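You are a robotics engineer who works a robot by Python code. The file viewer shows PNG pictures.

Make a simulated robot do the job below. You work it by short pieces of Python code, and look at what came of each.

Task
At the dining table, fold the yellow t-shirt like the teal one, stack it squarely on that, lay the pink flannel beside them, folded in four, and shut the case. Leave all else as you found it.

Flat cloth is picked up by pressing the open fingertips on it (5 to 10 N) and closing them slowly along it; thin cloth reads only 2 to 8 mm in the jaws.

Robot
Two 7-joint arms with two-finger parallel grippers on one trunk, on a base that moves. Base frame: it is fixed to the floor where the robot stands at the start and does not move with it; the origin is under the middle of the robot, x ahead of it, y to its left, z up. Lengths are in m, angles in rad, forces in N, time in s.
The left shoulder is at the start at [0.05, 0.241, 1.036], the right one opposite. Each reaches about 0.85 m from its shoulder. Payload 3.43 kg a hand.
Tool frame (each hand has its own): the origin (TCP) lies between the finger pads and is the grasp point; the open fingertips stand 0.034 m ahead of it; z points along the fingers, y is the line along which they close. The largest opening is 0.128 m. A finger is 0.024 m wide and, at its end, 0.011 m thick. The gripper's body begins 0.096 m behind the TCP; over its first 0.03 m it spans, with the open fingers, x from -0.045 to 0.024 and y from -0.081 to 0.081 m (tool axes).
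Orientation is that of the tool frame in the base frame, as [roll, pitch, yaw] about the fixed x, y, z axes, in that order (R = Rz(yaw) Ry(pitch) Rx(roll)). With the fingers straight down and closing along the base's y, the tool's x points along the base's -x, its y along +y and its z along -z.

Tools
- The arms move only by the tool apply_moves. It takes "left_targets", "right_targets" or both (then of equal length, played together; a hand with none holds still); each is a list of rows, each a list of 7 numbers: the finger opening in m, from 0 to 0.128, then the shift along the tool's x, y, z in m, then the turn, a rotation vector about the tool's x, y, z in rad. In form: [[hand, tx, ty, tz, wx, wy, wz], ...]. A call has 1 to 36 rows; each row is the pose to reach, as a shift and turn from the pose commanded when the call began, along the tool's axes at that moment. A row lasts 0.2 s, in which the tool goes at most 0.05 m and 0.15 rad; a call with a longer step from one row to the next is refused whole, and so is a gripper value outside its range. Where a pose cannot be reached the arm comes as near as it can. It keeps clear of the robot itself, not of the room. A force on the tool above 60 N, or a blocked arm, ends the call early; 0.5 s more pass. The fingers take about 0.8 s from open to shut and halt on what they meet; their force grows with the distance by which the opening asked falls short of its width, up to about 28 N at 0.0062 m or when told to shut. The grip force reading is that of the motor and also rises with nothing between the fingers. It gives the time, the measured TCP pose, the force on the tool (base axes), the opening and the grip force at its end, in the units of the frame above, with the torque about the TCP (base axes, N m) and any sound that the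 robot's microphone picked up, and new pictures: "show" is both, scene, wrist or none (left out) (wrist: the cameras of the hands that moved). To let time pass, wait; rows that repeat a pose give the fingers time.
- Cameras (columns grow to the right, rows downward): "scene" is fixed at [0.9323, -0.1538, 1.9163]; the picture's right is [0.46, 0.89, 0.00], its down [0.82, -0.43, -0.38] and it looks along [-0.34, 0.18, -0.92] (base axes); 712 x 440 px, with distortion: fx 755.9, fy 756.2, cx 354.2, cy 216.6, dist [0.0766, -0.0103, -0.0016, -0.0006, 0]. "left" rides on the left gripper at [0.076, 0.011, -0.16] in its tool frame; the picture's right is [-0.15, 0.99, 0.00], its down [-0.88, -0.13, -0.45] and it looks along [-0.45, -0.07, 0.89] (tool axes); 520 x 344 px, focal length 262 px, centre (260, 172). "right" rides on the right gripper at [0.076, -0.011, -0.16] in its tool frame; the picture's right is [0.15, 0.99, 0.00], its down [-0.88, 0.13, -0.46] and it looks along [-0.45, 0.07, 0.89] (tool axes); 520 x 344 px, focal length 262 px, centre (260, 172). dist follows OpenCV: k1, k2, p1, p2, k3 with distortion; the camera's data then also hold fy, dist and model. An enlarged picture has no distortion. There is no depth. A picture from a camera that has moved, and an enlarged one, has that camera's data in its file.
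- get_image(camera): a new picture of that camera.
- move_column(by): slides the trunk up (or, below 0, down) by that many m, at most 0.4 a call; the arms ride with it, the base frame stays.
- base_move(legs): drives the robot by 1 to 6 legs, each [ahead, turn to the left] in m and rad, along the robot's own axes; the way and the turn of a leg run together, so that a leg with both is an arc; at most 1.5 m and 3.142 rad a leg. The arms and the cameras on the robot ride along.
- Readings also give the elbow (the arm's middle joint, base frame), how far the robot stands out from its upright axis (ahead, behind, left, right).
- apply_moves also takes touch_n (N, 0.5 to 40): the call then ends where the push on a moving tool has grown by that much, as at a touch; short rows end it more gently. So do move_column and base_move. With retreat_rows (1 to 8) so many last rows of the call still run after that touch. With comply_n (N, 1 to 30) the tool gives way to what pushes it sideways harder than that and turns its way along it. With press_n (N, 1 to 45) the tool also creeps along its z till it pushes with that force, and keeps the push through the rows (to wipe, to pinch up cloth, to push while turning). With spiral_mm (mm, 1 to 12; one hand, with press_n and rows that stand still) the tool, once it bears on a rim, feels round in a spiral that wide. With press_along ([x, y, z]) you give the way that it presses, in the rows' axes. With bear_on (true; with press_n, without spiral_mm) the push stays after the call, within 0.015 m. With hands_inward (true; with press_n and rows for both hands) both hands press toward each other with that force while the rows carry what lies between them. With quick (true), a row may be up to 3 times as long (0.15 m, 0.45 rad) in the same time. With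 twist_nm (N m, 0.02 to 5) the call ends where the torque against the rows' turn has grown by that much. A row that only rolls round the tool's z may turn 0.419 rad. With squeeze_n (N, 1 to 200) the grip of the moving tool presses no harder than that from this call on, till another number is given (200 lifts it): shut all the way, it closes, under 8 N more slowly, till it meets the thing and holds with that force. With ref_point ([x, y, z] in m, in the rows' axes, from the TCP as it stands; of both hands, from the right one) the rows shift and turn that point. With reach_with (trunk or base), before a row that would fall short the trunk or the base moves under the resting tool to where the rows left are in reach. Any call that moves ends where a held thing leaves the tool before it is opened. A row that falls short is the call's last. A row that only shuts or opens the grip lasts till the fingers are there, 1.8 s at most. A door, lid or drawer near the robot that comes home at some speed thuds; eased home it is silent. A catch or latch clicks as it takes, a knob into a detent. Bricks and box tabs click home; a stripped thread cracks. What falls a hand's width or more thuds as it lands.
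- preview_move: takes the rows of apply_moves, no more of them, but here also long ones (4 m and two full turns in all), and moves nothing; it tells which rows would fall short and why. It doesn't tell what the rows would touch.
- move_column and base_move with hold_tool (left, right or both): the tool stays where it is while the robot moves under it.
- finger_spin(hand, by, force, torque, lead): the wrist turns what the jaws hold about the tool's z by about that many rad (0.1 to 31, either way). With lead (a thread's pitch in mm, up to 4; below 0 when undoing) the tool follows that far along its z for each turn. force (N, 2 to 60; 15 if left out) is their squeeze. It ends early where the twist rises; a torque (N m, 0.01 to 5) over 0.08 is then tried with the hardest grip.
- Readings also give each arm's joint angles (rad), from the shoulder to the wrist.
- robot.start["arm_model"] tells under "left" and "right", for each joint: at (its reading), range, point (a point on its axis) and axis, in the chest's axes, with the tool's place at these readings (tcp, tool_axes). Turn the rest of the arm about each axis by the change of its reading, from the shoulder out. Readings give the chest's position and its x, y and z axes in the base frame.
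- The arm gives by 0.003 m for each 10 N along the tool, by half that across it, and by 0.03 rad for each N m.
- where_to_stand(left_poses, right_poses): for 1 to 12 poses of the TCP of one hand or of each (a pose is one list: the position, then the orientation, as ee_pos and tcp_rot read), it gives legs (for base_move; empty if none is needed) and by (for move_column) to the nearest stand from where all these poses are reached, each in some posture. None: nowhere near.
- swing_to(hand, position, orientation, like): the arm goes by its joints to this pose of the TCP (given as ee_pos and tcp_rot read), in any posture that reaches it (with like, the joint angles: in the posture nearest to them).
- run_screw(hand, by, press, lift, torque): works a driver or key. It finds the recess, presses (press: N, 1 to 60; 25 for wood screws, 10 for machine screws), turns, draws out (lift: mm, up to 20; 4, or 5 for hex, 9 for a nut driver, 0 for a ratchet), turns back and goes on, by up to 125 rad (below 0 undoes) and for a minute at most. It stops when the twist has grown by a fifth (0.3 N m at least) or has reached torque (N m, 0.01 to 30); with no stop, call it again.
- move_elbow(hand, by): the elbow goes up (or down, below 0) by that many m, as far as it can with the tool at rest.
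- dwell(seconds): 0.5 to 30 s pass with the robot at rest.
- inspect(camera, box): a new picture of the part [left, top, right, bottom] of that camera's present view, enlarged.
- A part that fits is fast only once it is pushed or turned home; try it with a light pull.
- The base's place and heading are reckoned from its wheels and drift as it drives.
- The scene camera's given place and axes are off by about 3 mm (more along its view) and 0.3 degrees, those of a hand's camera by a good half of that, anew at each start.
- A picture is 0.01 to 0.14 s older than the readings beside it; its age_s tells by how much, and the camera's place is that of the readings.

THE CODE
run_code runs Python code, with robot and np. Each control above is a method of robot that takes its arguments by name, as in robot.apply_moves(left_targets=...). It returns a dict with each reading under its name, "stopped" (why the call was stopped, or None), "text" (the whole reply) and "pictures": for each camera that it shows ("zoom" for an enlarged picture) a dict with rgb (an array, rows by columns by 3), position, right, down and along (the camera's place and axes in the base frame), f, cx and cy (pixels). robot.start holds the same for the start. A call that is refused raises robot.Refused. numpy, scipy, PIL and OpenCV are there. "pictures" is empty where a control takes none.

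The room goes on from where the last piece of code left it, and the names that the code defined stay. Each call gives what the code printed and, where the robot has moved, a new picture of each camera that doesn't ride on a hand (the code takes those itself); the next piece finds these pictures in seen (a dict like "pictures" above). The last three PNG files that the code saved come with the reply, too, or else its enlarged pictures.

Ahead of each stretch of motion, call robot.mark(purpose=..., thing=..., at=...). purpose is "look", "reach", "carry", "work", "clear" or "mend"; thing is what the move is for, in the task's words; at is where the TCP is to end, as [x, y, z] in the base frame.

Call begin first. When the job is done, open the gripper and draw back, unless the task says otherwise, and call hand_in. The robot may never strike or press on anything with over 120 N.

Request:
begin()

```text
The code runs in /workdir/runs/start0.
time: 0.0
left_ee_pos: [0.42, 0.132, 0.9048]
left_tcp_rot: [-3.14, 0.0, 3.142]
left_ft_force: [0.0, 0.0, 0.0]
left_moment: [0.0, 0.0, 0.0]
left_width: 0.128
left_gripper_force: 0.0
left_joint angles: [1.784, 0.625, -1.492, 1.847, -1.347, 1.717, -1.897]
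left_elbow: [0.307, 0.406, 1.093]
right_ee_pos: [0.3928, -0.1988, 0.991]
right_tcp_rot: [3.14, -0.002, -3.142]
right_ft_force: [0.0, 0.0, 0.0]
right_moment: [0.0, 0.0, 0.0]
right_width: 0.128
right_gripper_force: 0.1
right_joint angles: [2.232, 0.796, -1.763, 1.868, -1.047, 1.714, -2.077]
right_elbow: [0.235, -0.449, 1.174]
trunk travel left (down, up): [-0.207, 0.194]
robot x, y, heading: [-0.0024, 0.0019, 0.002]
stands out: [0.46, 0.28, 0.47, 0.51]
chest position: [-0.0, 0.0, 1.0356]
chest axes: [[1.0, 0.0, 0.0], [0.0, 1.0, 0.0], [0.0, 0.0, 1.0]]
at 0 s; pictures: scene
```

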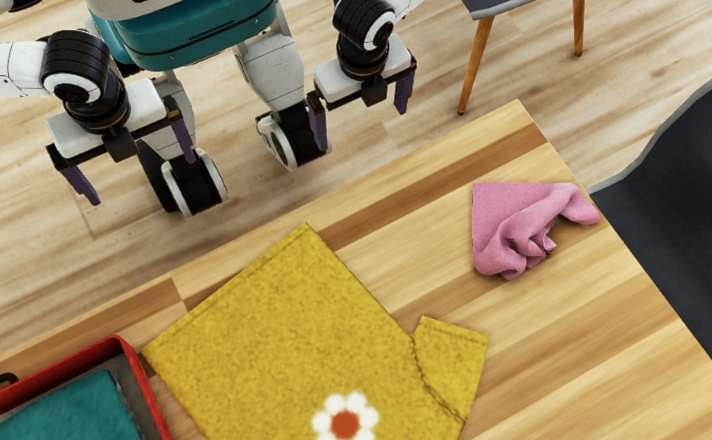

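```python
from PIL import Image
import cv2, json
print(robot.start.keys())
for k,v in robot.start.items():
    if k not in('pictures','text'): print(k, v)
P={}
for c in ['scene','left','right']:
    r=robot.get_image(camera=c)
    p=r['pictures'][c]; P[c]=p
    print(c,{k:v for k,v in p.items() if k!='rgb'})
    Image.fromarray(p['rgb']).resize((p['rgb'].shape[1]*2,p['rgb'].shape[0]*2),Image.LANCZOS).save(f'{c}.png')
```

```text
dict_keys(['stopped', 'text', 'time', 'left_ee_pos', 'left_tcp_rot', 'left_ft_force', 'left_moment', 'left_width', 'left_gripper_force', 'left_joint angles', 'left_elbow', 'right_ee_pos', 'right_tcp_rot', 'right_ft_force', 'right_moment', 'right_width', 'right_gripper_force', 'right_joint angles', 'right_elbow', 'trunk travel left (down, up)', 'robot x, y, heading', 'stands out', 'chest position', 'chest axes', 'pictures', 'arm_model'])
stopped None
time 0.0
left_ee_pos [0.42, 0.132, 0.9048]
left_tcp_rot [-3.14, 0.0, 3.142]
left_ft_force [0.0, 0.0, 0.0]
left_moment [0.0, 0.0, 0.0]
left_width 0.128
left_gripper_force 0.0
left_joint angles [1.784, 0.625, -1.492, 1.847, -1.347, 1.717, -1.897]
left_elbow [0.307, 0.406, 1.093]
right_ee_pos [0.3928, -0.1988, 0.991]
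right_tcp_rot [3.14, -0.002, -3.142]
right_ft_force [0.0, 0.0, 0.0]
right_moment [0.0, 0.0, 0.0]
right_width 0.128
right_gripper_force 0.1
right_joint angles [2.232, 0.796, -1.763, 1.868, -1.047, 1.714, -2.077]
right_elbow [0.235, -0.449, 1.174]
trunk travel left (down, up) [-0.207, 0.194]
robot x, y, heading [-0.0024, 0.0019, 0.002]
stands out [0.46, 0.28, 0.47, 0.51]
chest position [-0.0, 0.0, 1.0356]
chest axes [[1.0, 0.0, 0.0], [0.0, 1.0, 0.0], [0.0, 0.0, 1.0]]
arm_model {'left': {'at': [1.78303, 0.62553, -1.49156, 1.84673, -1.34687, 1.71688, -1.89682], 'range': [[-1.15192, 2.96706], [-0.40143, 2.56563], [-2.56563, 2.56563], [0.03491, 2.51327], [-2.86234, 2.86234], [-2.00713, 2.00713], [-3.00197, 3.00197]], 'point': [[0.05, 0.1768, 0.0], [0.05, 0.2412, 0.0], [0.1237, 0.2956, 0.0159], [0.3068, 0.4065, 0.0569], [0.3555, 0.3234, 0.0753], [0.4201, 0.1322, 0.1052], [0.4201, 0.1322, 0.0502]], 'axis': [[0.0, -1.0, 0.0], [-0.2106, 0.0, 0.9776], [-0.7925, -0.5855, -0.1708], [0.2552, -0.0641, -0.9648], [-0.3171, 0.9371, -0.1461], [0.9473, 0.3204, -0.0009], [0.0007, 0.0009, 1.0]], 'slides': [False, False, False, False, False, False, False], 'tcp': [0.42, 0.132, -0.1308], 'tool_axes': [[-1.0, -0.0001, 0.0007], [-0.0001, 1.0, -0.0009], [-0.0007, -0.0009, -1.0]]}, 'right': {'at': [2.23175, 0.79604, -1.76243, 1.8668, -1.0479, 1.71409, -2.07729], 'range': [[-1.15192, 2.96706], [-0.40143, 2.56563], [-2.56563, 2.56563], [0.03491, 2.51327], [-2.86234, 2.86234], [-2.00713, 2.00713], [-3.00197, 3.00197]], 'point': [[0.05, -0.1767, 0.0], [0.05, -0.2411, 0.0], [0.1014, -0.3076, 0.0399], [0.2346, -0.449, 0.1387], [0.2952, -0.3756, 0.1623], [0.3932, -0.199, 0.1914], [0.3931, -0.199, 0.1364]], 'axis': [[0.0, -1.0, 0.0], [0.6139, 0.0, -0.7894], [0.5522, -0.7146, 0.4294], [-0.4952, 0.1333, 0.8585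], [0.4805, 0.8653, 0.1429], [-0.8744, 0.4853, 0.0021], [-0.0018, 0.0011, -1.0]], 'slides': [False, False, False, False, False, False, False], 'tcp': [0.3928, -0.1988, -0.0446], 'tool_axes': [[-1.0, 0.0002, 0.0018], [0.0002, 1.0, 0.0011], [-0.0018, 0.0011, -1.0]]}}
scene {'position': array([ 0.9323, -0.1538,  1.9163]), 'right': array([0.4645, 0.8856, 0.    ]), 'down': array([ 0.8184, -0.4293, -0.382 ]), 'along': array([-0.3382,  0.1774, -0.9242]), 'f': 755.9, 'cx': 354.2, 'cy': 216.6, 'fy': 756.2, 'dist': array([ 0.0766, -0.0103, -0.0016, -0.0006,  0.    ]), 'model': 'radial', 'age_s': 0.099}
left {'position': array([0.3442, 0.1444, 1.0654]), 'right': array([ 0.1469,  0.9891, -0.001 ]), 'down': array([ 0.8801, -0.1303,  0.4566]), 'along': array([ 0.4515, -0.068 , -0.8897]), 'f': 262.2, 'cx': 260.0, 'cy': 172.0, 'age_s': 0.038}
right {'position': array([ 0.3172, -0.2097,  1.15  ]), 'right': array([-1.456e-01,  9.894e-01,  8.000e-04]), 'down': array([0.8808, 0.1292, 0.4556]), 'along': array([ 0.4506,  0.0671, -0.8903]), 'f': 262.2, 'cx': 260.0, 'cy': 172.0, 'age_s': 0.023}
at 0 s; pictures: scene.png, left.png, right.png
```

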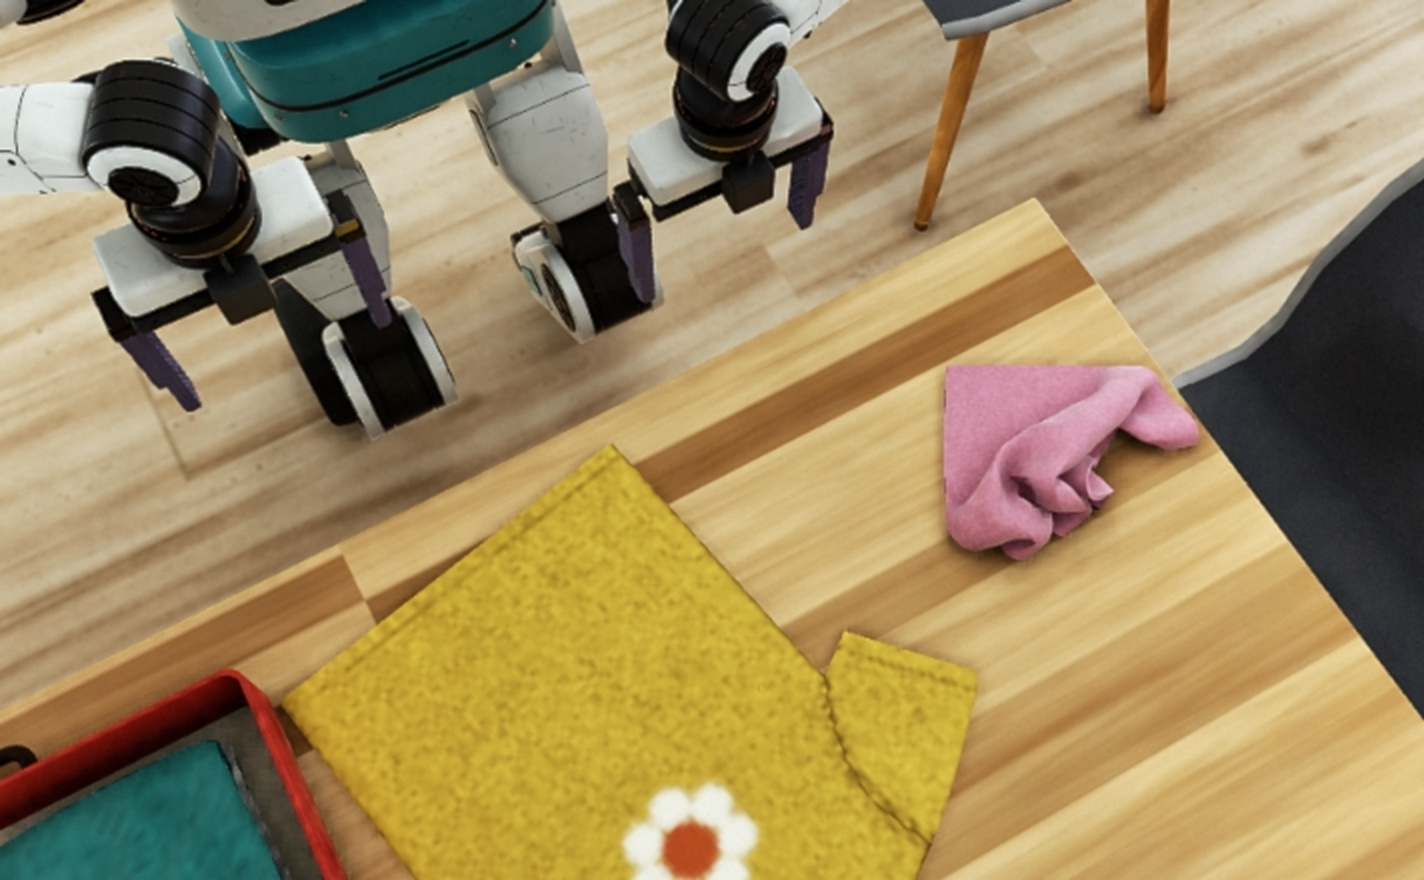

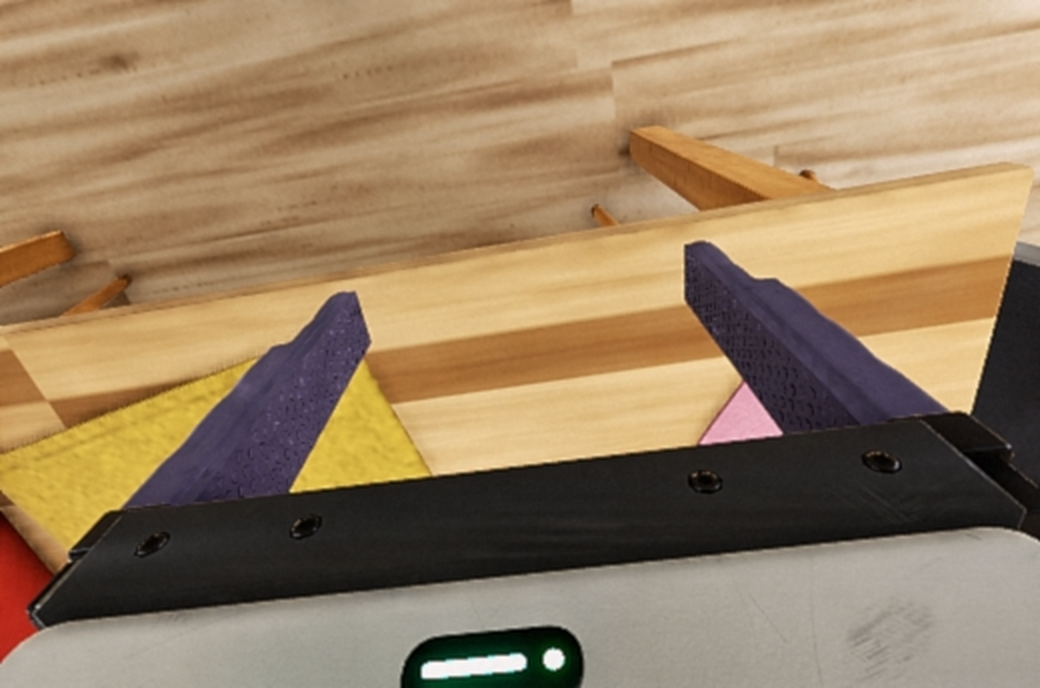

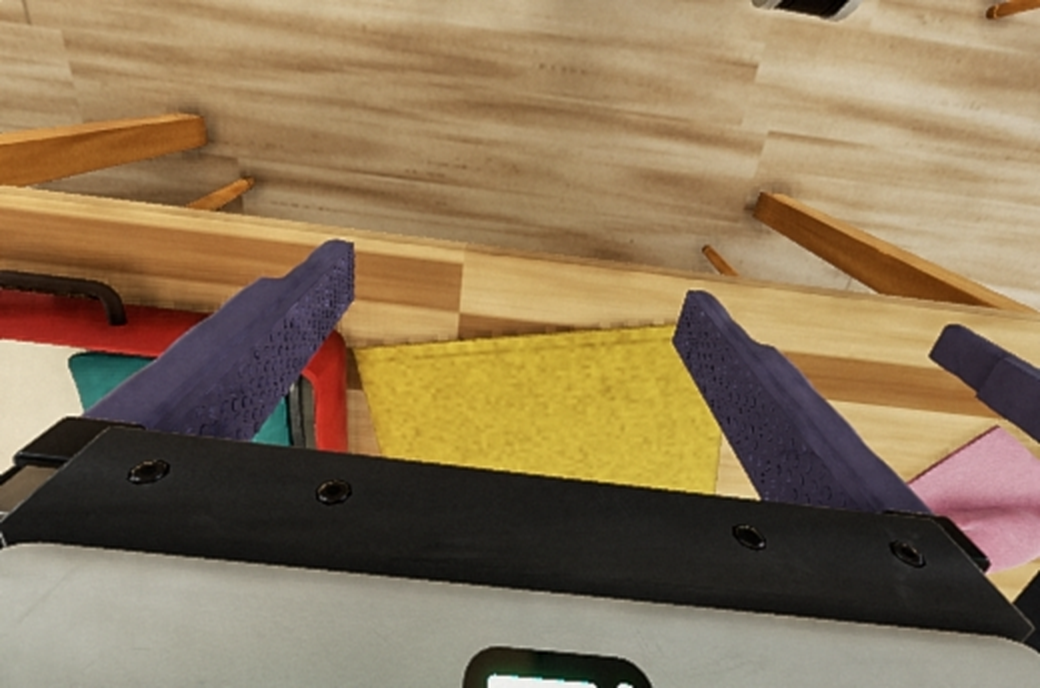

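```python
from scipy.spatial.transform import Rotation as Rot
def ray(p,u,v):
    if 'dist' in p and p.get('dist') is not None:
        K=np.array([[p['f'],0,p['cx']],[0,p.get('fy',p['f']),p['cy']],[0,0,1]])
        xy=cv2.undistortPoints(np.array([[[u,v]]],float),K,np.array(p['dist'],float))[0,0]
    else:
        xy=np.array([(u-p['cx'])/p['f'],(v-p['cy'])/p['f']])
    d=np.array(p['along'])+xy[0]*np.array(p['right'])+xy[1]*np.array(p['down'])
    return np.array(p['position'],float), d/np.linalg.norm(d)
def onz(p,u,v,z):
    o,d=ray(p,u,v); return o+d*(z-o[2])/d[2]
def tri(obs):
    A=np.zeros((3,3));b=np.zeros(3);R=[]
    for p,u,v in obs:
        o,d=ray(p,u,v);M=np.eye(3)-np.outer(d,d);A+=M;b+=M@o;R.append((o,M))
    x=np.linalg.solve(A,b)
    return x,[round(float(np.linalg.norm(M@(x-o))),4) for o,M in R]
def proj(p,X):
    X=np.asarray(X,float)-np.array(p['position'])
    z=X@np.array(p['along']);x=X@np.array(p['right'])/z;y=X@np.array(p['down'])/z
    if p.get('dist') is not None:
        k1,k2,p1,p2,k3=p['dist'];r2=x*x+y*y;k=1+k1*r2+k2*r2**2+k3*r2**3
        x,y=x*k+2*p1*x*y+p2*(r2+2*x*x), y*k+p1*(r2+2*y*y)+2*p2*x*y
    u=p['f']*x+p['cx'];v=p.get('fy',p['f'])*y+p['cy']
    u=np.where(z>0.01,u,-1e4);v=np.where(z>0.01,v,-1e4)
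    return u,v
def ortho(p,z,xr=(0.4,1.3),yr=(-0.9,0.6),s=1000,grid=0.1,fn=None):
    # up = +x, left = +y
    H=int(round((xr[1]-xr[0])*s));W=int(round((yr[1]-yr[0])*s))
    xs=xr[1]-(np.arange(H))/s; ys=yr[1]-(np.arange(W))/s
    X=np.stack([np.repeat(xs[:,None],W,1),np.repeat(ys[None],H,0),np.full((H,W),z)],-1)
    u,v=proj(p,X)
    im=cv2.remap(np.ascontiguousarray(p['rgb']),u.astype(np.float32),v.astype(np.float32),cv2.INTER_CUBIC)
    if grid:
        ov=im.copy()
        for x in np.arange(np.ceil(xr[0]/grid-1e-6)*grid,xr[1]+1e-6,grid):
            r=int(round((xr[1]-x)*s));cv2.line(ov,(0,r),(W,r),(0,0,255),1)
        for y in np.arange(np.ceil(yr[0]/grid-1e-6)*grid,yr[1]+1e-6,grid):
            c=int(round((yr[1]-y)*s));cv2.line(ov,(c,0),(c,H),(0,0,255),1)
        im=cv2.addWeighted(im,0.65,ov,0.35,0)
        for x in np.arange(np.ceil(xr[0]/grid-1e-6)*grid,xr[1]+1e-6,grid):
            r=int(round((xr[1]-x)*s));cv2.putText(im,f'{x:.2f}',(2,r-2),0,0.45,(255,255,255),3);cv2.putText(im,f'{x:.2f}',(2,r-2),0,0.45,(0,0,200),1)
        for y in np.arange(np.ceil(yr[0]/grid-1e-6)*grid,yr[1]+1e-6,grid):
            c=int(round((yr[1]-y)*s));cv2.putText(im,f'{y:.2f}',(c+2,12),0,0.45,(255,255,255),3);cv2.putText(im,f'{y:.2f}',(c+2,12),0,0.45,(0,0,200),1)
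    if fn: Image.fromarray(im).save(fn)
    return im
def save(p,fn,k=2):
    Image.fromarray(p['rgb']).resize((int(p['rgb'].shape[1]*k),int(p['rgb'].shape[0]*k)),Image.LANCZOS).save(fn)
np.set_printoptions(precision=4,suppress=True)
h=lambda a:(a-0.5)/2
print('table corner',tri([(P['scene'],h(1035),h(198)),(P['left'],h(1032),h(168))]))
print('flannel corner',tri([(P['scene'],h(947),h(367)),(P['left'],h(745),h(382)),(P['right'],h(998),h(427))]))
print('shirt corner',tri([(P['scene'],h(283),h(703)),(P['right'],h(353),h(350))]))
print('seam',tri([(P['scene'],h(343),h(556)),(P['right'],h(463),h(264)),(P['left'],h(9),h(348))]))
P0=dict(P)
ortho(P['scene'],0.75,xr=(0.3,1.1),yr=(-0.7,0.6),fn='o.png')
```

```text
table corner (array([0.4365, 0.4351, 0.7425]), [0.0001, 0.0001])
flannel corner (array([0.5463, 0.2722, 0.7545]), [0.0034, 0.007, 0.0072])
shirt corner (array([ 0.55  , -0.3251,  0.7426]), [0.0015, 0.0015])
seam (array([ 0.4594, -0.238 ,  0.7384]), [0.0027, 0.0021, 0.001])
at 0 s; pictures: o.png
```

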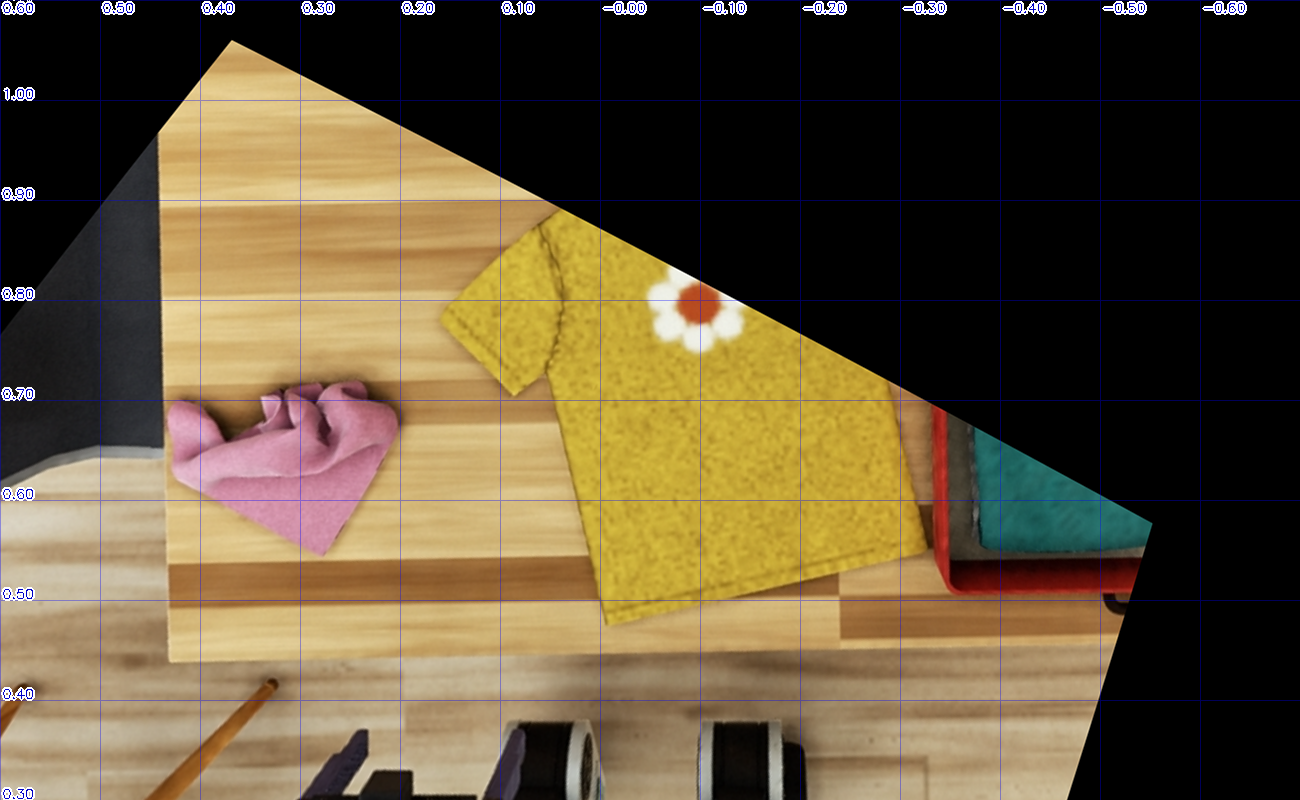

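```python
from scipy.spatial.transform import Slerp
from scipy.interpolate import PchipInterpolator
ZT=0.742
S=dict(robot.start)
def upd(r):
    global S
    for k,v in r.items():
        if k!='pictures': S[k]=v
    return r
def pose(hd):
    return np.array(S[hd+'_ee_pos'],float), Rot.from_euler('xyz',S[hd+'_tcp_rot'])
RD=Rot.from_matrix(np.diag([-1.,1,-1]))
def ori(yaw=0,tilt=0,roll=0,tdir=None):
    # fingers down; yaw (deg) about z; tilt (deg): fingertips point toward heading tdir (default: yaw's forward)
    R=Rot.from_euler('z',yaw,degrees=True)*Rot.from_euler('x',roll,degrees=True)*RD
    td=np.radians(yaw if tdir is None else tdir)
    ax=np.array([np.sin(td),-np.cos(td),0])
    return Rot.from_rotvec(ax*np.radians(tilt))*R
def torows(hd,plist,base=None):
    p0,R0=base if base is not None else pose(hd)
    return [[float(np.clip(w,0,0.128))]+list(map(float,R0.inv().apply(np.array(p)-p0)))+list(map(float,(R0.inv()*R).as_rotvec())) for p,R,w in plist]
GW={'left':0.128,'right':0.128}
def dense(hd,wps,N=400,start=None):
    p0,R0=start if start is not None else pose(hd)
    ps=[p0];Rs=[R0];ws=[GW[hd]]
    for wp in wps:
        ps.append(np.array(wp[0],float) if wp[0] is not None else ps[-1]);Rs.append(wp[1] if len(wp)>1 and wp[1] is not None else Rs[-1]);ws.append(wp[2] if len(wp)>2 and wp[2] is not None else ws[-1])
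    return np.array(ps),Rs,np.array(ws)
def plan(L=None,R=None,v=0.04,w=0.12,nmin=1,ease=True):
    # waypoints (pos,Rot,width); both hands have the same number of waypoints; smooth path
    H={k:dense(k,x) for k,x in (('left',L),('right',R)) if x is not None}
    n=len(next(iter(H.values()))[0])
    seg=np.zeros(n-1)
    for ps,Rs,ws in H.values():
        assert len(ps)==n
        for i in range(n-1):
            seg[i]=max(seg[i],np.linalg.norm(ps[i+1]-ps[i])/v,(Rs[i].inv()*Rs[i+1]).magnitude()/w,abs(ws[i+1]-ws[i])/0.04,1e-3)
    T=np.r_[0,np.cumsum(seg)]
    N=max(nmin,int(np.ceil(T[-1]))+(1 if ease and T[-1]>2 else 0))
    while True:
        s=np.arange(1,N+1)/N
        if ease and N>3:
            a=min(0.3,1.5/N);vm=1/(1-a)
            s=np.where(s<a,vm*s*s/(2*a),np.where(s>1-a,1-vm*(1-s)**2/(2*a),vm*(s-a/2)))
        t=np.clip(s*T[-1],0,T[-1]);out={};ok=True
        for k,(ps,Rs,ws) in H.items():
            pp=PchipInterpolator(T,ps)(t) if n>2 else ps[0]+(ps[1]-ps[0])*(t/T[-1])[:,None]
            RR=Slerp(T,Rot.concatenate(Rs))(t);ww=np.interp(t,T,ws)
            out[k]=[(pp[i],RR[i],ww[i]) for i in range(N)]
            q=np.vstack([ps[0],pp]);Q=Rot.concatenate([Rs[0],RR])
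            if np.linalg.norm(np.diff(q,axis=0),axis=1).max()>0.048 or (Q[:-1].inv()*Q[1:]).magnitude().max()>0.143: ok=False
        if ok: return out
        N+=1
def brief(r):
    s=f"t={r.get('time')} stopped={r.get('stopped')}"
    for hd in('left','right'):
        if hd+'_ee_pos' in r: s+=f"\n {hd}: p={r[hd+'_ee_pos']} rot={r[hd+'_tcp_rot']} F={r[hd+'_ft_force']} w={r[hd+'_width']} g={r[hd+'_gripper_force']} elb={r.get(hd+'_elbow')}"
    print(s)
    known=('time','left_','right_','trunk travel','robot x','stands out','chest ')
    for l in r['text'].split('\n'):
        if not l.startswith(known): print('  >',l)
def run(pl,quiet=False,**kw):
    n=len(next(iter(pl.values())));k=int(np.ceil(n/36));m=int(np.ceil(n/k));base={hd:pose(hd) for hd in pl}
    for i in range(0,n,m):
        a={hd+'_targets':torows(hd,x[i:i+m],base[hd]) for hd,x in pl.items()}
        r=upd(robot.apply_moves(**a,**kw))
        for hd,x in pl.items():
            GW[hd]=float(x[i:i+m][-1][2]);base[hd]=x[i:i+m][-1][:2]
        if r['stopped']: break
    if not quiet: brief(r)
    return r
def prev(pl):
    n=len(next(iter(pl.values())));idx=np.unique(np.linspace(0,n-1,min(n,36)).round().astype(int))
    r=robot.preview_move(**{hd+'_targets':torows(hd,[x[i] for i in idx]) for hd,x in pl.items()})
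    print(n,'rows:',r['text']);return r
def go(L=None,R=None,v=0.04,w=0.12,nmin=1,ease=True,**kw):
    return run(plan(L,R,v,w,nmin,ease),**kw)
def pic(c):
    p=robot.get_image(camera=c)['pictures'][c];P[c]=p;return p
pl=plan(R=[([0.43,-0.38,1.24],ori(-8,20))])
prev(pl)
print('legs',tri([(P0['left'],h(640),h(140)),(P0['right'],h(762),h(205))]), onz(P0['right'],h(200),h(130),0), onz(P0['left'],h(65),h(245),0))
for uv in [(378,437),(585,342),(455,400),(660,290)]: print(onz(P0['scene'],h(uv[0]),h(uv[1]),0.1))
```

```text
9 rows: every row is in reach
legs (array([ 0.4894,  0.3564, -0.022 ]), [0.0008, 0.0008]) [ 0.5086 -0.8401  0.    ] [ 0.5156 -0.8412  0.    ]
[ 0.0731 -0.1865  0.1   ]
[0.0741 0.1101 0.1   ]
[ 0.0712 -0.0773  0.1   ]
[0.051  0.2339 0.1   ]
at 0 s; pictures: scene
```

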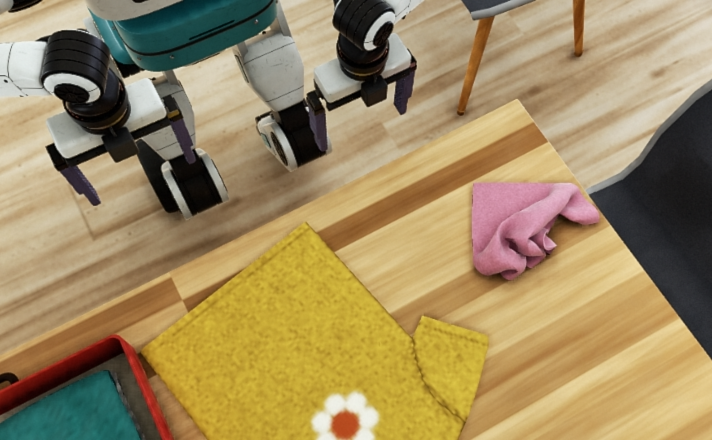

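```python
robot.mark(purpose='look',thing='the teal t-shirt in the case',at=[0.43,-0.38,1.24])
r=run(pl)
p=pic('right');PA=p;save(p,'right.png',3)
ortho(p,ZT,xr=(0.4,1.3),yr=(-1.0,0.3),fn='o.png')
```

```text
t=2.2 stopped=None
 left: p=[0.42, 0.132, 0.9047] rot=[3.142, 0.0, 3.142] F=[-0.3, -1.1, 0.3] w=0.128 g=0.1 elb=[0.307, 0.406, 1.092]
 right: p=[0.4301, -0.3798, 1.2405] rot=[-3.14, 0.346, 3.004] F=[-0.3, 0.2, -1.6] w=0.128 g=0.2 elb=[0.151, -0.441, 1.251]
  > right joints allow a turn about the tool's z of: [5.76, -0.175]
at 2 s; pictures: scene, right.png, o.png
```

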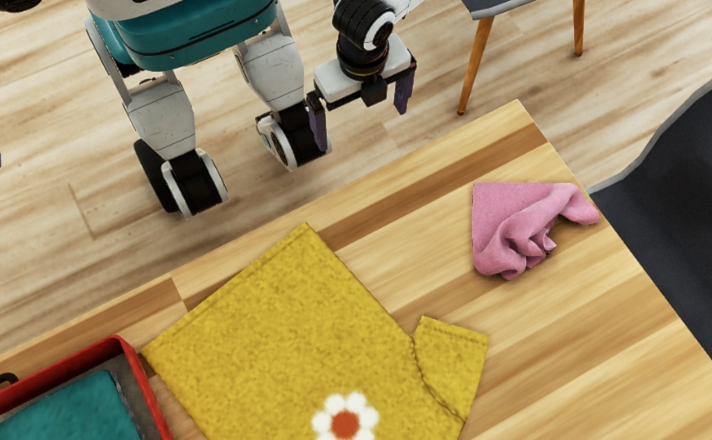

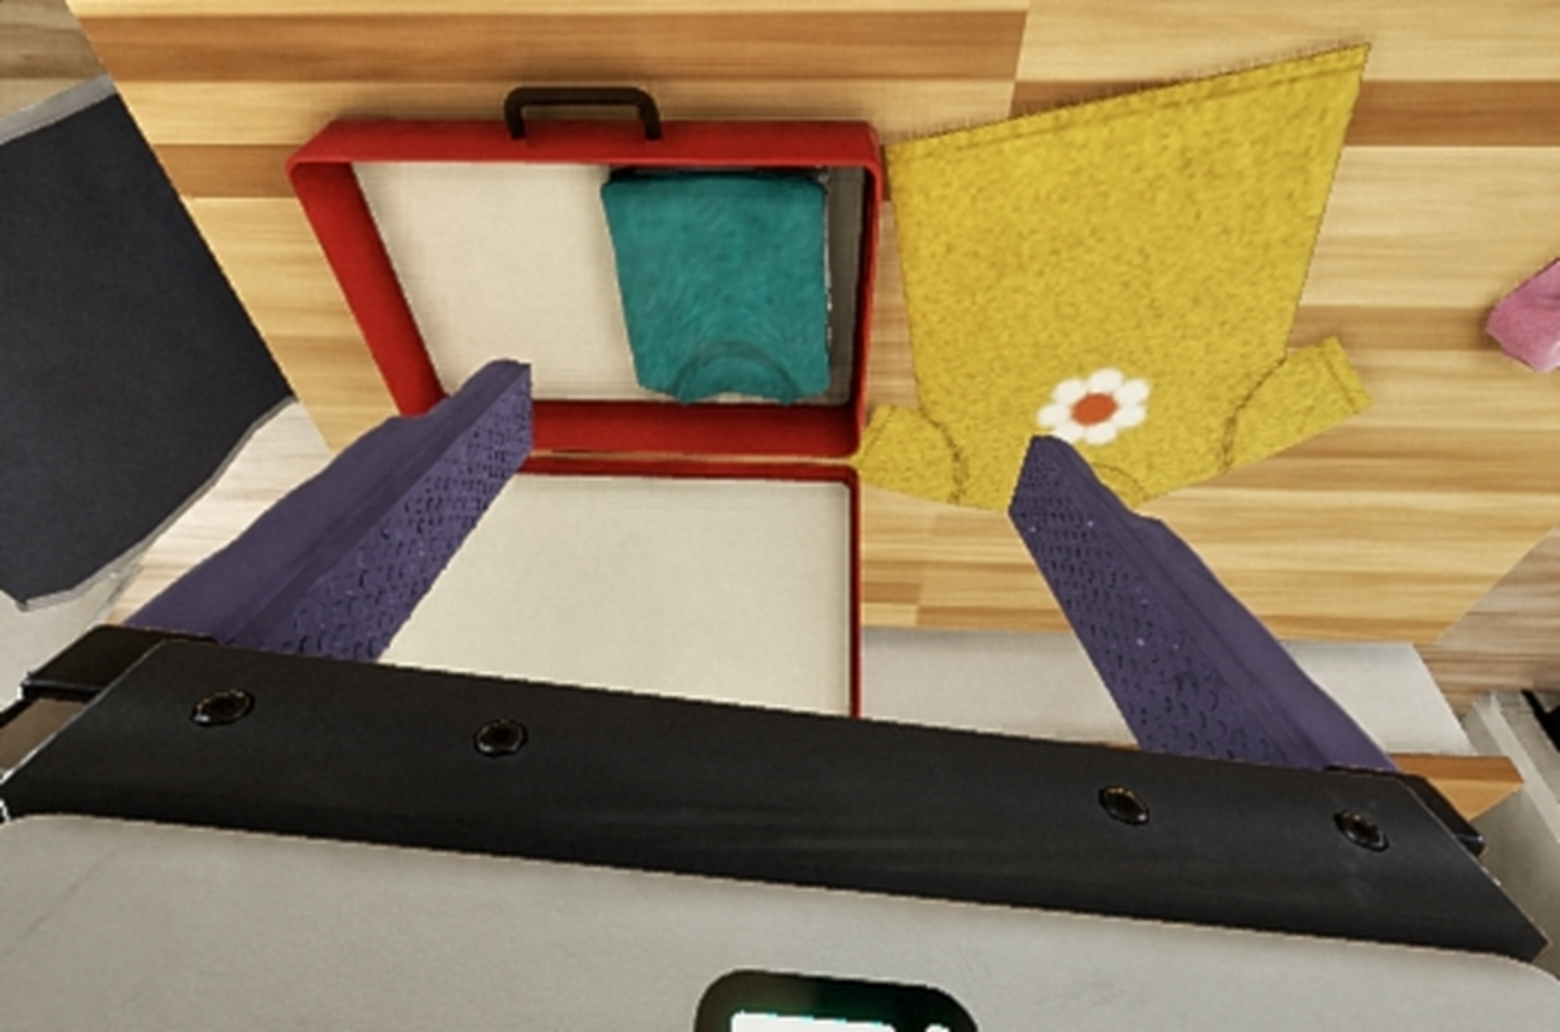

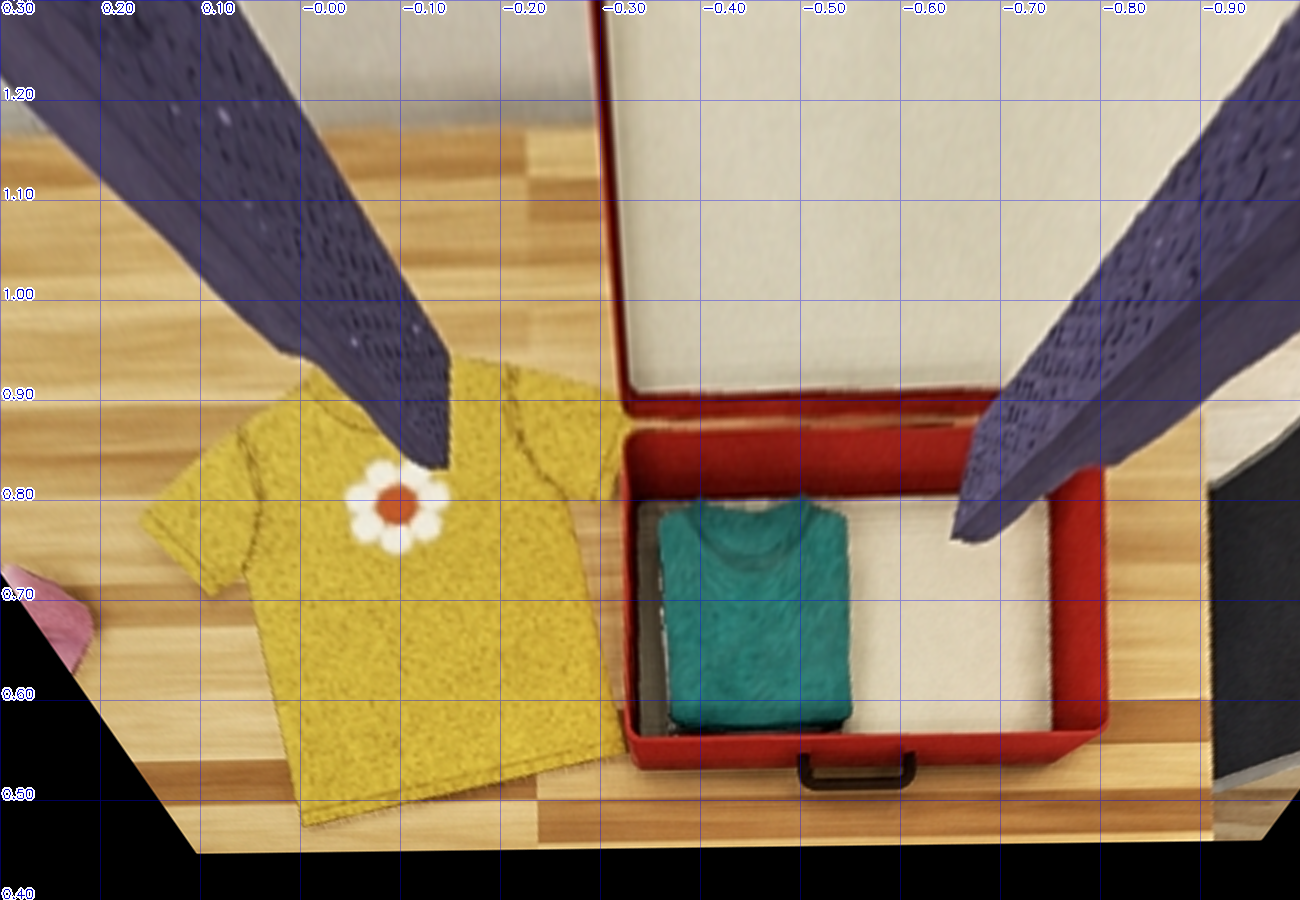

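```python
z1=robot.inspect(camera='right',box=[185,40,305,150])['pictures']['zoom']
z2=robot.inspect(camera='scene',box=[0,320,180,440])['pictures']['zoom']
z3=robot.inspect(camera='right',box=[270,0,470,190])['pictures']['zoom']
for i,z in enumerate((z1,z2,z3)):
    print(z['rgb'].shape,{k:v for k,v in z.items() if k!='rgb'}); save(z,f'z{i}.png',2)
ZA=(z1,z2,z3)
```

```text
(344, 520, 3) {'position': array([ 0.3043, -0.3731,  1.3643]), 'right': array([-0.0003,  0.9987, -0.0506]), 'down': array([0.685 , 0.0371, 0.7276]), 'along': array([ 0.7286, -0.0344, -0.6841]), 'f': 819.9, 'cx': 306.9, 'cy': 412.8, 'age_s': 0.019}
(443, 712, 3) {'position': array([ 0.9323, -0.1538,  1.9163]), 'right': array([0.4645, 0.8856, 0.    ]), 'down': array([ 0.8184, -0.4293, -0.382 ]), 'along': array([-0.3382,  0.1774, -0.9242]), 'f': 2800.5, 'cx': 1320.1, 'cy': -377.5, 'age_s': 0.096}
(344, 520, 3) {'position': array([ 0.3043, -0.3731,  1.3643]), 'right': array([-0.0003,  0.9987, -0.0506]), 'down': array([0.685 , 0.0371, 0.7276]), 'along': array([ 0.7286, -0.0344, -0.6841]), 'f': 474.7, 'cx': 60.8, 'cy': 311.4, 'age_s': 0.019}
at 2 s; pictures: z0.png, z1.png, z2.png
```

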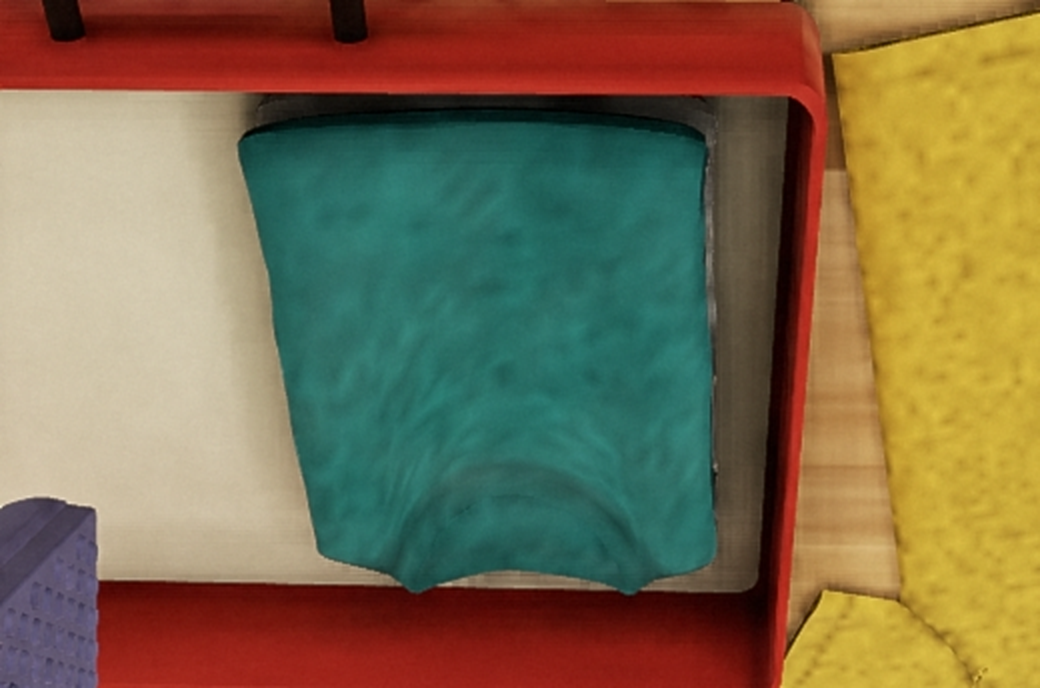

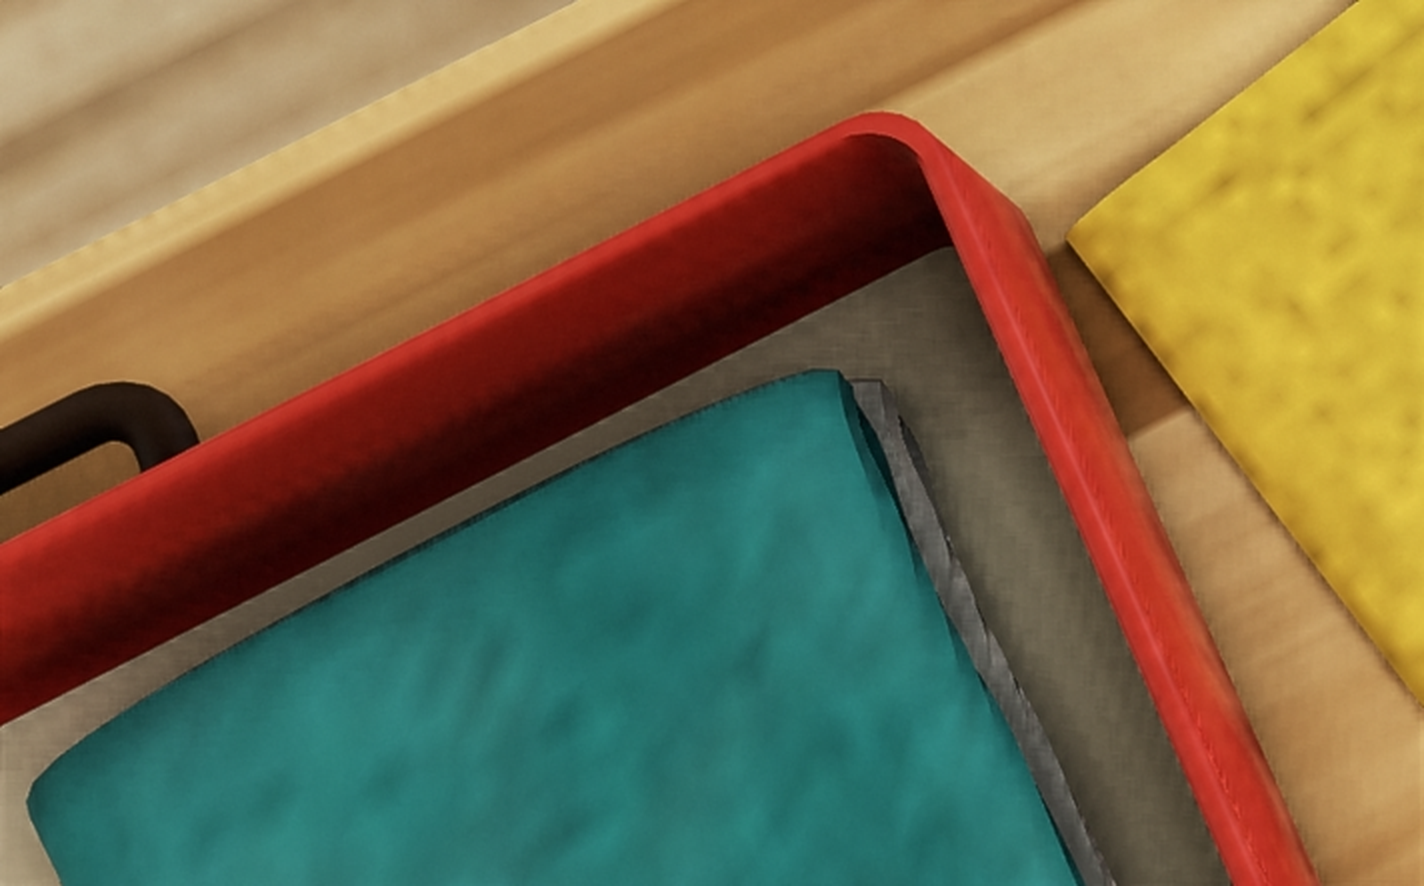

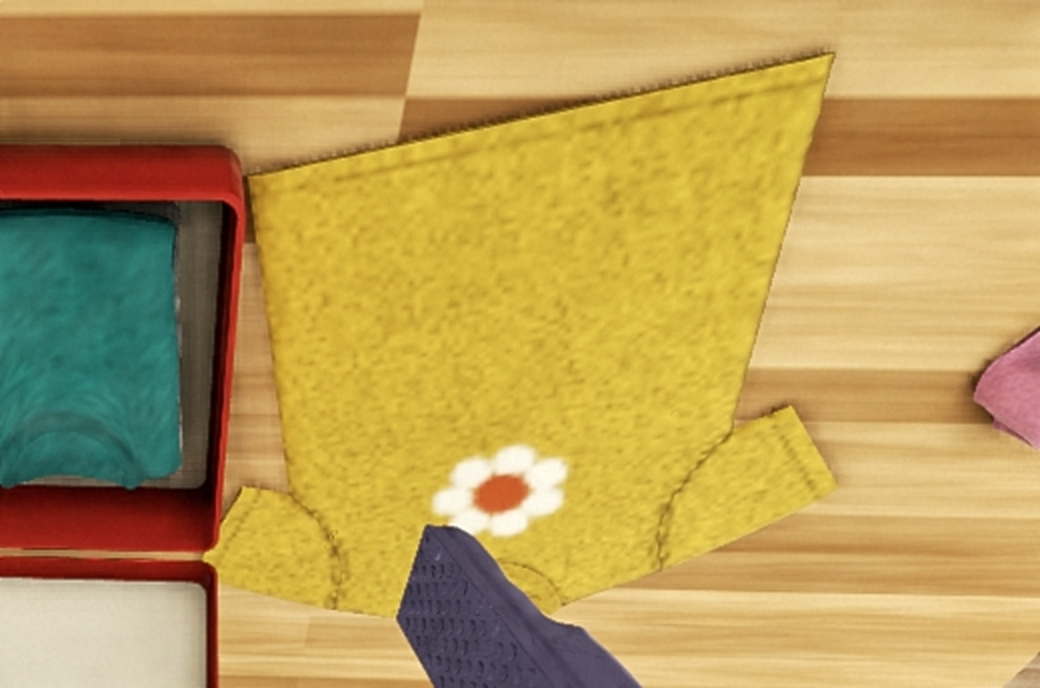

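```python
sc=pic('scene')
ortho(sc,ZT,xr=(-0.1,0.6),yr=(-0.5,0.7),fn='o.png')
z1,z2,z3=ZA
print('teal near-left',tri([(z1,h(706),h(140)),(z2,h(835),h(372))]))
print('teal near-right',tri([(z1,h(240),h(143)),(z2,h(28),h(800))]))
print('rim corner',tri([(z1,h(812),h(100)),(z2,h(893),h(125))]))
print('hem right',tri([(z1,h(833),h(55)),(z2,h(1067),h(237))]))
for n,uv in dict(nl=(706,140),nr=(240,143),fl=(716,562),fr=(318,553),c1=(415,592),c2=(630,594)).items(): print(n,onz(z1,h(uv[0]),h(uv[1]),0.775))
for n,uv in dict(hemL=(834,53),hemR=(247,177),pitL=(734,428),slL1=(792,406),slL2=(837,486),shL=(662,570),neckL=(562,605),pitR=(288,492),slR1=(243,487),slR2=(203,560),shR=(335,608),flower=(501,494)).items(): print(n,onz(z3,h(uv[0]),h(uv[1]),ZT+0.002))
for uv in [(461,113),(578,54)]: print('chair',onz(sc,*uv,0))
zf=robot.inspect(camera='scene',box=[450,165,620,295])['pictures']['zoom'];save(zf,'z0.png',2)
ortho(zf,ZT+0.005,xr=(0.5,0.76),yr=(0.16,0.48),s=3500,grid=0.05,fn='z1.png')
```

```text
teal near-left (array([ 0.5651, -0.3719,  0.781 ]), [0.0024, 0.0024])
teal near-right (array([ 0.5707, -0.5425,  0.7793]), [0.0028, 0.0028])
rim corner (array([ 0.5353, -0.3376,  0.8161]), [0.0023, 0.0023])
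hem right (array([ 0.549 , -0.3261,  0.744 ]), [0.002, 0.002])
nl [ 0.567  -0.3696  0.775 ]
nr [ 0.5721 -0.5409  0.775 ]
fl [ 0.7572 -0.3573  0.775 ]
fr [ 0.7592 -0.5367  0.775 ]
c1 [ 0.7798 -0.4945  0.775 ]
c2 [ 0.7769 -0.3956  0.775 ]
hemL [ 0.4739 -0.0027  0.744 ]
hemR [ 0.5485 -0.3253  0.744 ]
pitL [0.7249 0.0577 0.744 ]
slL1 [0.7043 0.0901 0.744 ]
slL2 [0.7761 0.1609 0.744 ]
shL [0.8721 0.0643 0.744 ]
neckL [ 0.9192 -0.0055  0.744 ]
pitR [ 0.7997 -0.2676  0.744 ]
slR1 [ 0.796  -0.3049  0.744 ]
slR2 [ 0.8791 -0.3325  0.744 ]
shR [ 0.9337 -0.2074  0.744 ]
flower [ 0.7947 -0.0958  0.744 ]
chair [0.0874 0.6389 0.    ]
chair [0.0774 1.0472 0.    ]
at 2 s; pictures: o.png, z0.png, z1.png
```

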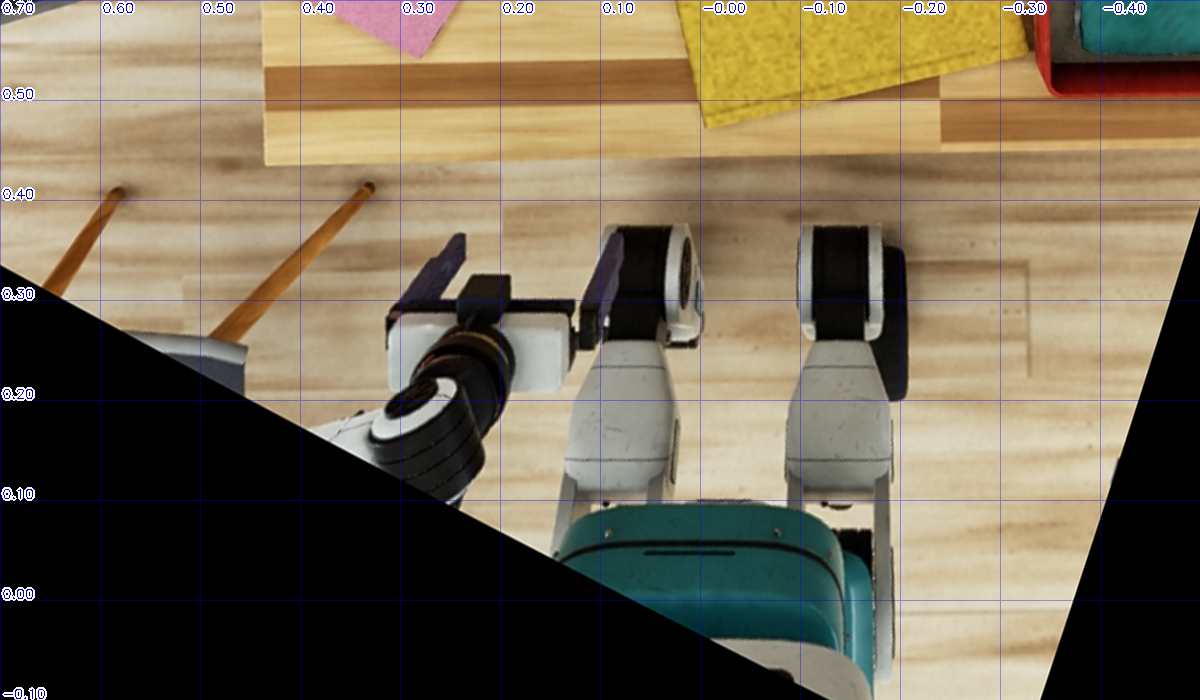

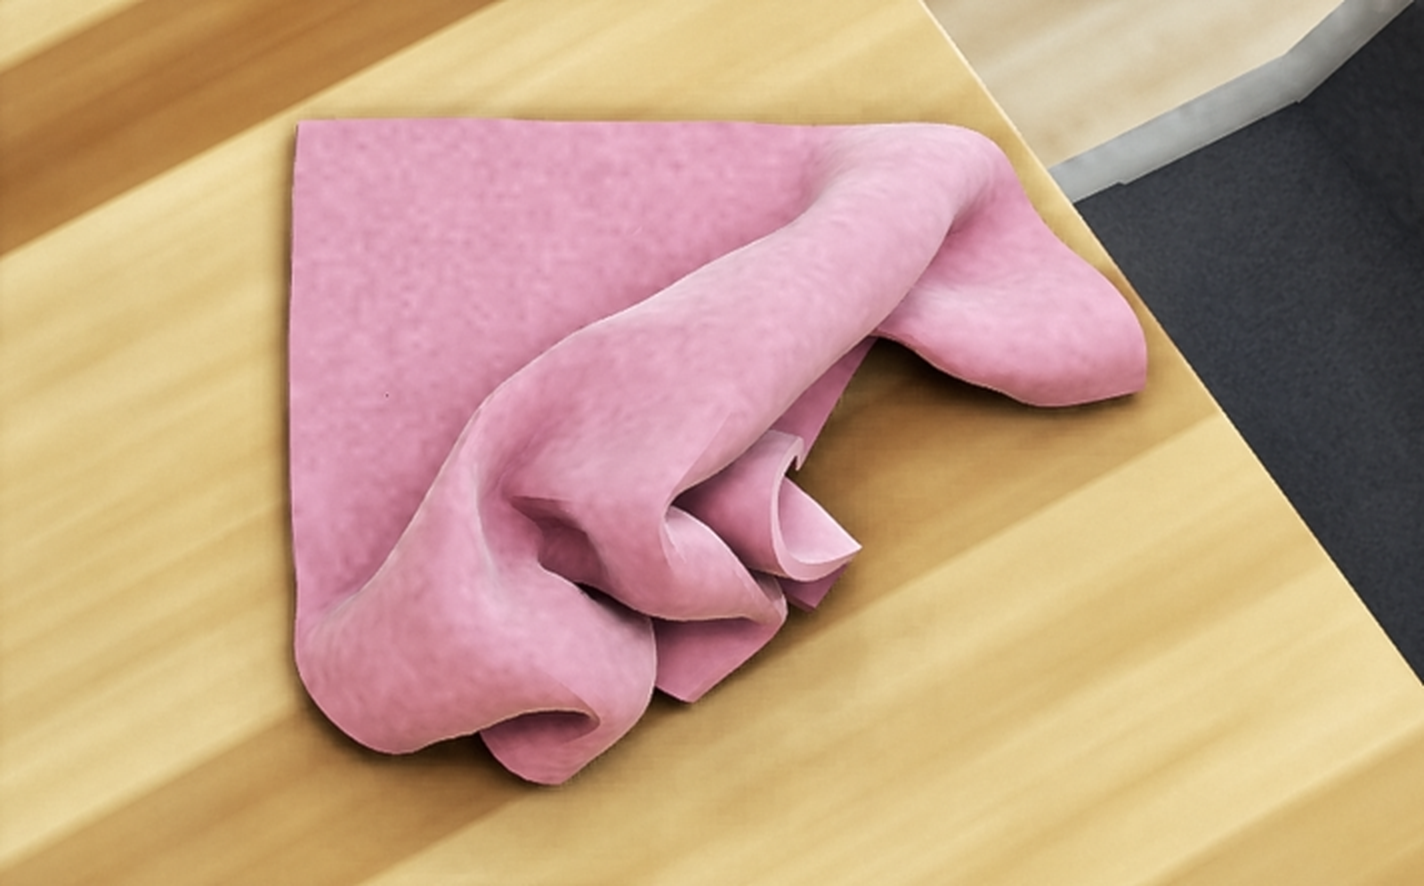

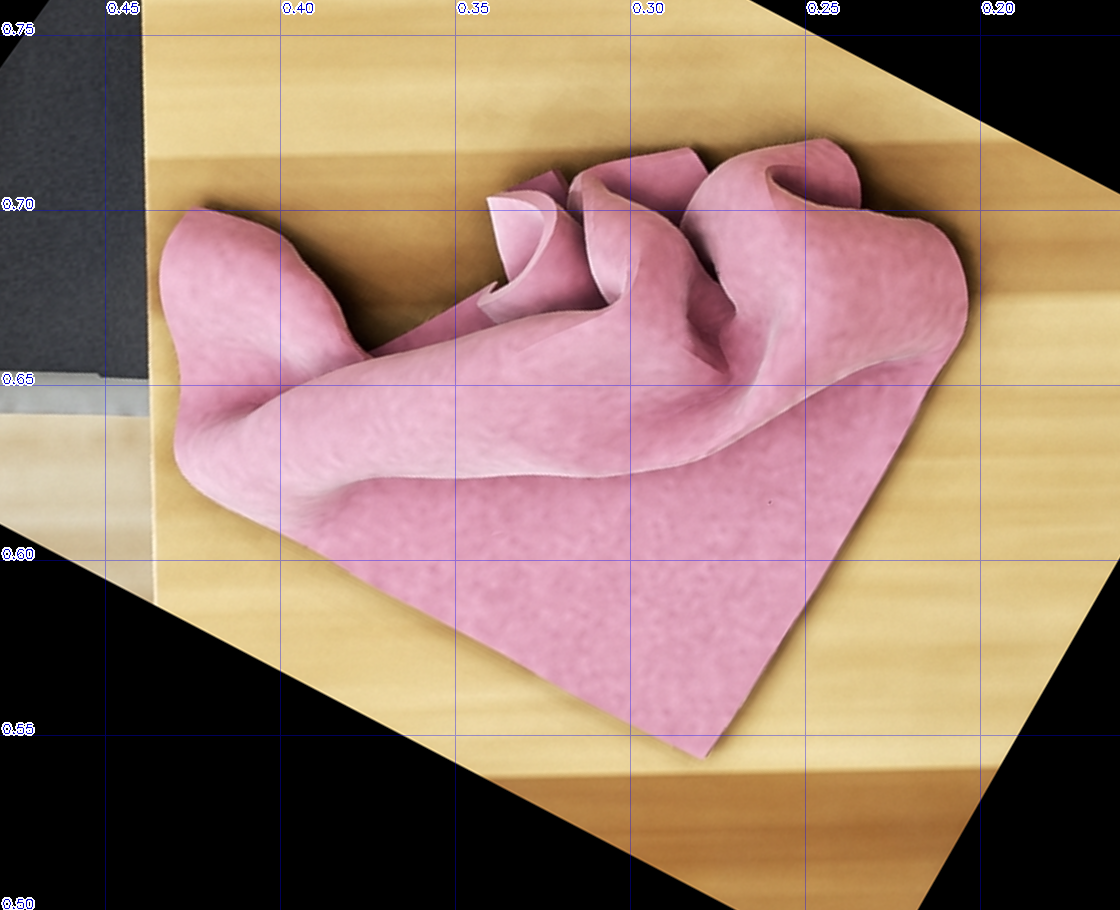

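```python
robot.mark(purpose='reach',thing='the yellow t-shirt',at=[0.68,0.132,0.905])
r=upd(robot.base_move(legs=[[0.26,0.0]]));brief(r);print(r['robot x, y, heading'],r['chest position'])
p=pic('right');PB=p;save(p,'right.png',3)
p=pic('left');PBL=p;save(p,'left.png',2)
```

```text
t=4.3 stopped=None
 left: p=[0.6814, 0.1314, 0.9046] rot=[3.142, -0.002, 3.14] F=[0.1, 0.0, -0.3] w=0.128 g=0.1 elb=[0.568, 0.406, 1.092]
 right: p=[0.6913, -0.3803, 1.2404] rot=[-3.138, 0.347, 3.004] F=[-0.6, 0.7, 0.1] w=0.128 g=0.0 elb=[0.411, -0.442, 1.25]
[0.2598, -0.0026, 0.002] [0.2614, -0.0002, 1.0355]
at 4 s; pictures: scene, right.png, left.png
```

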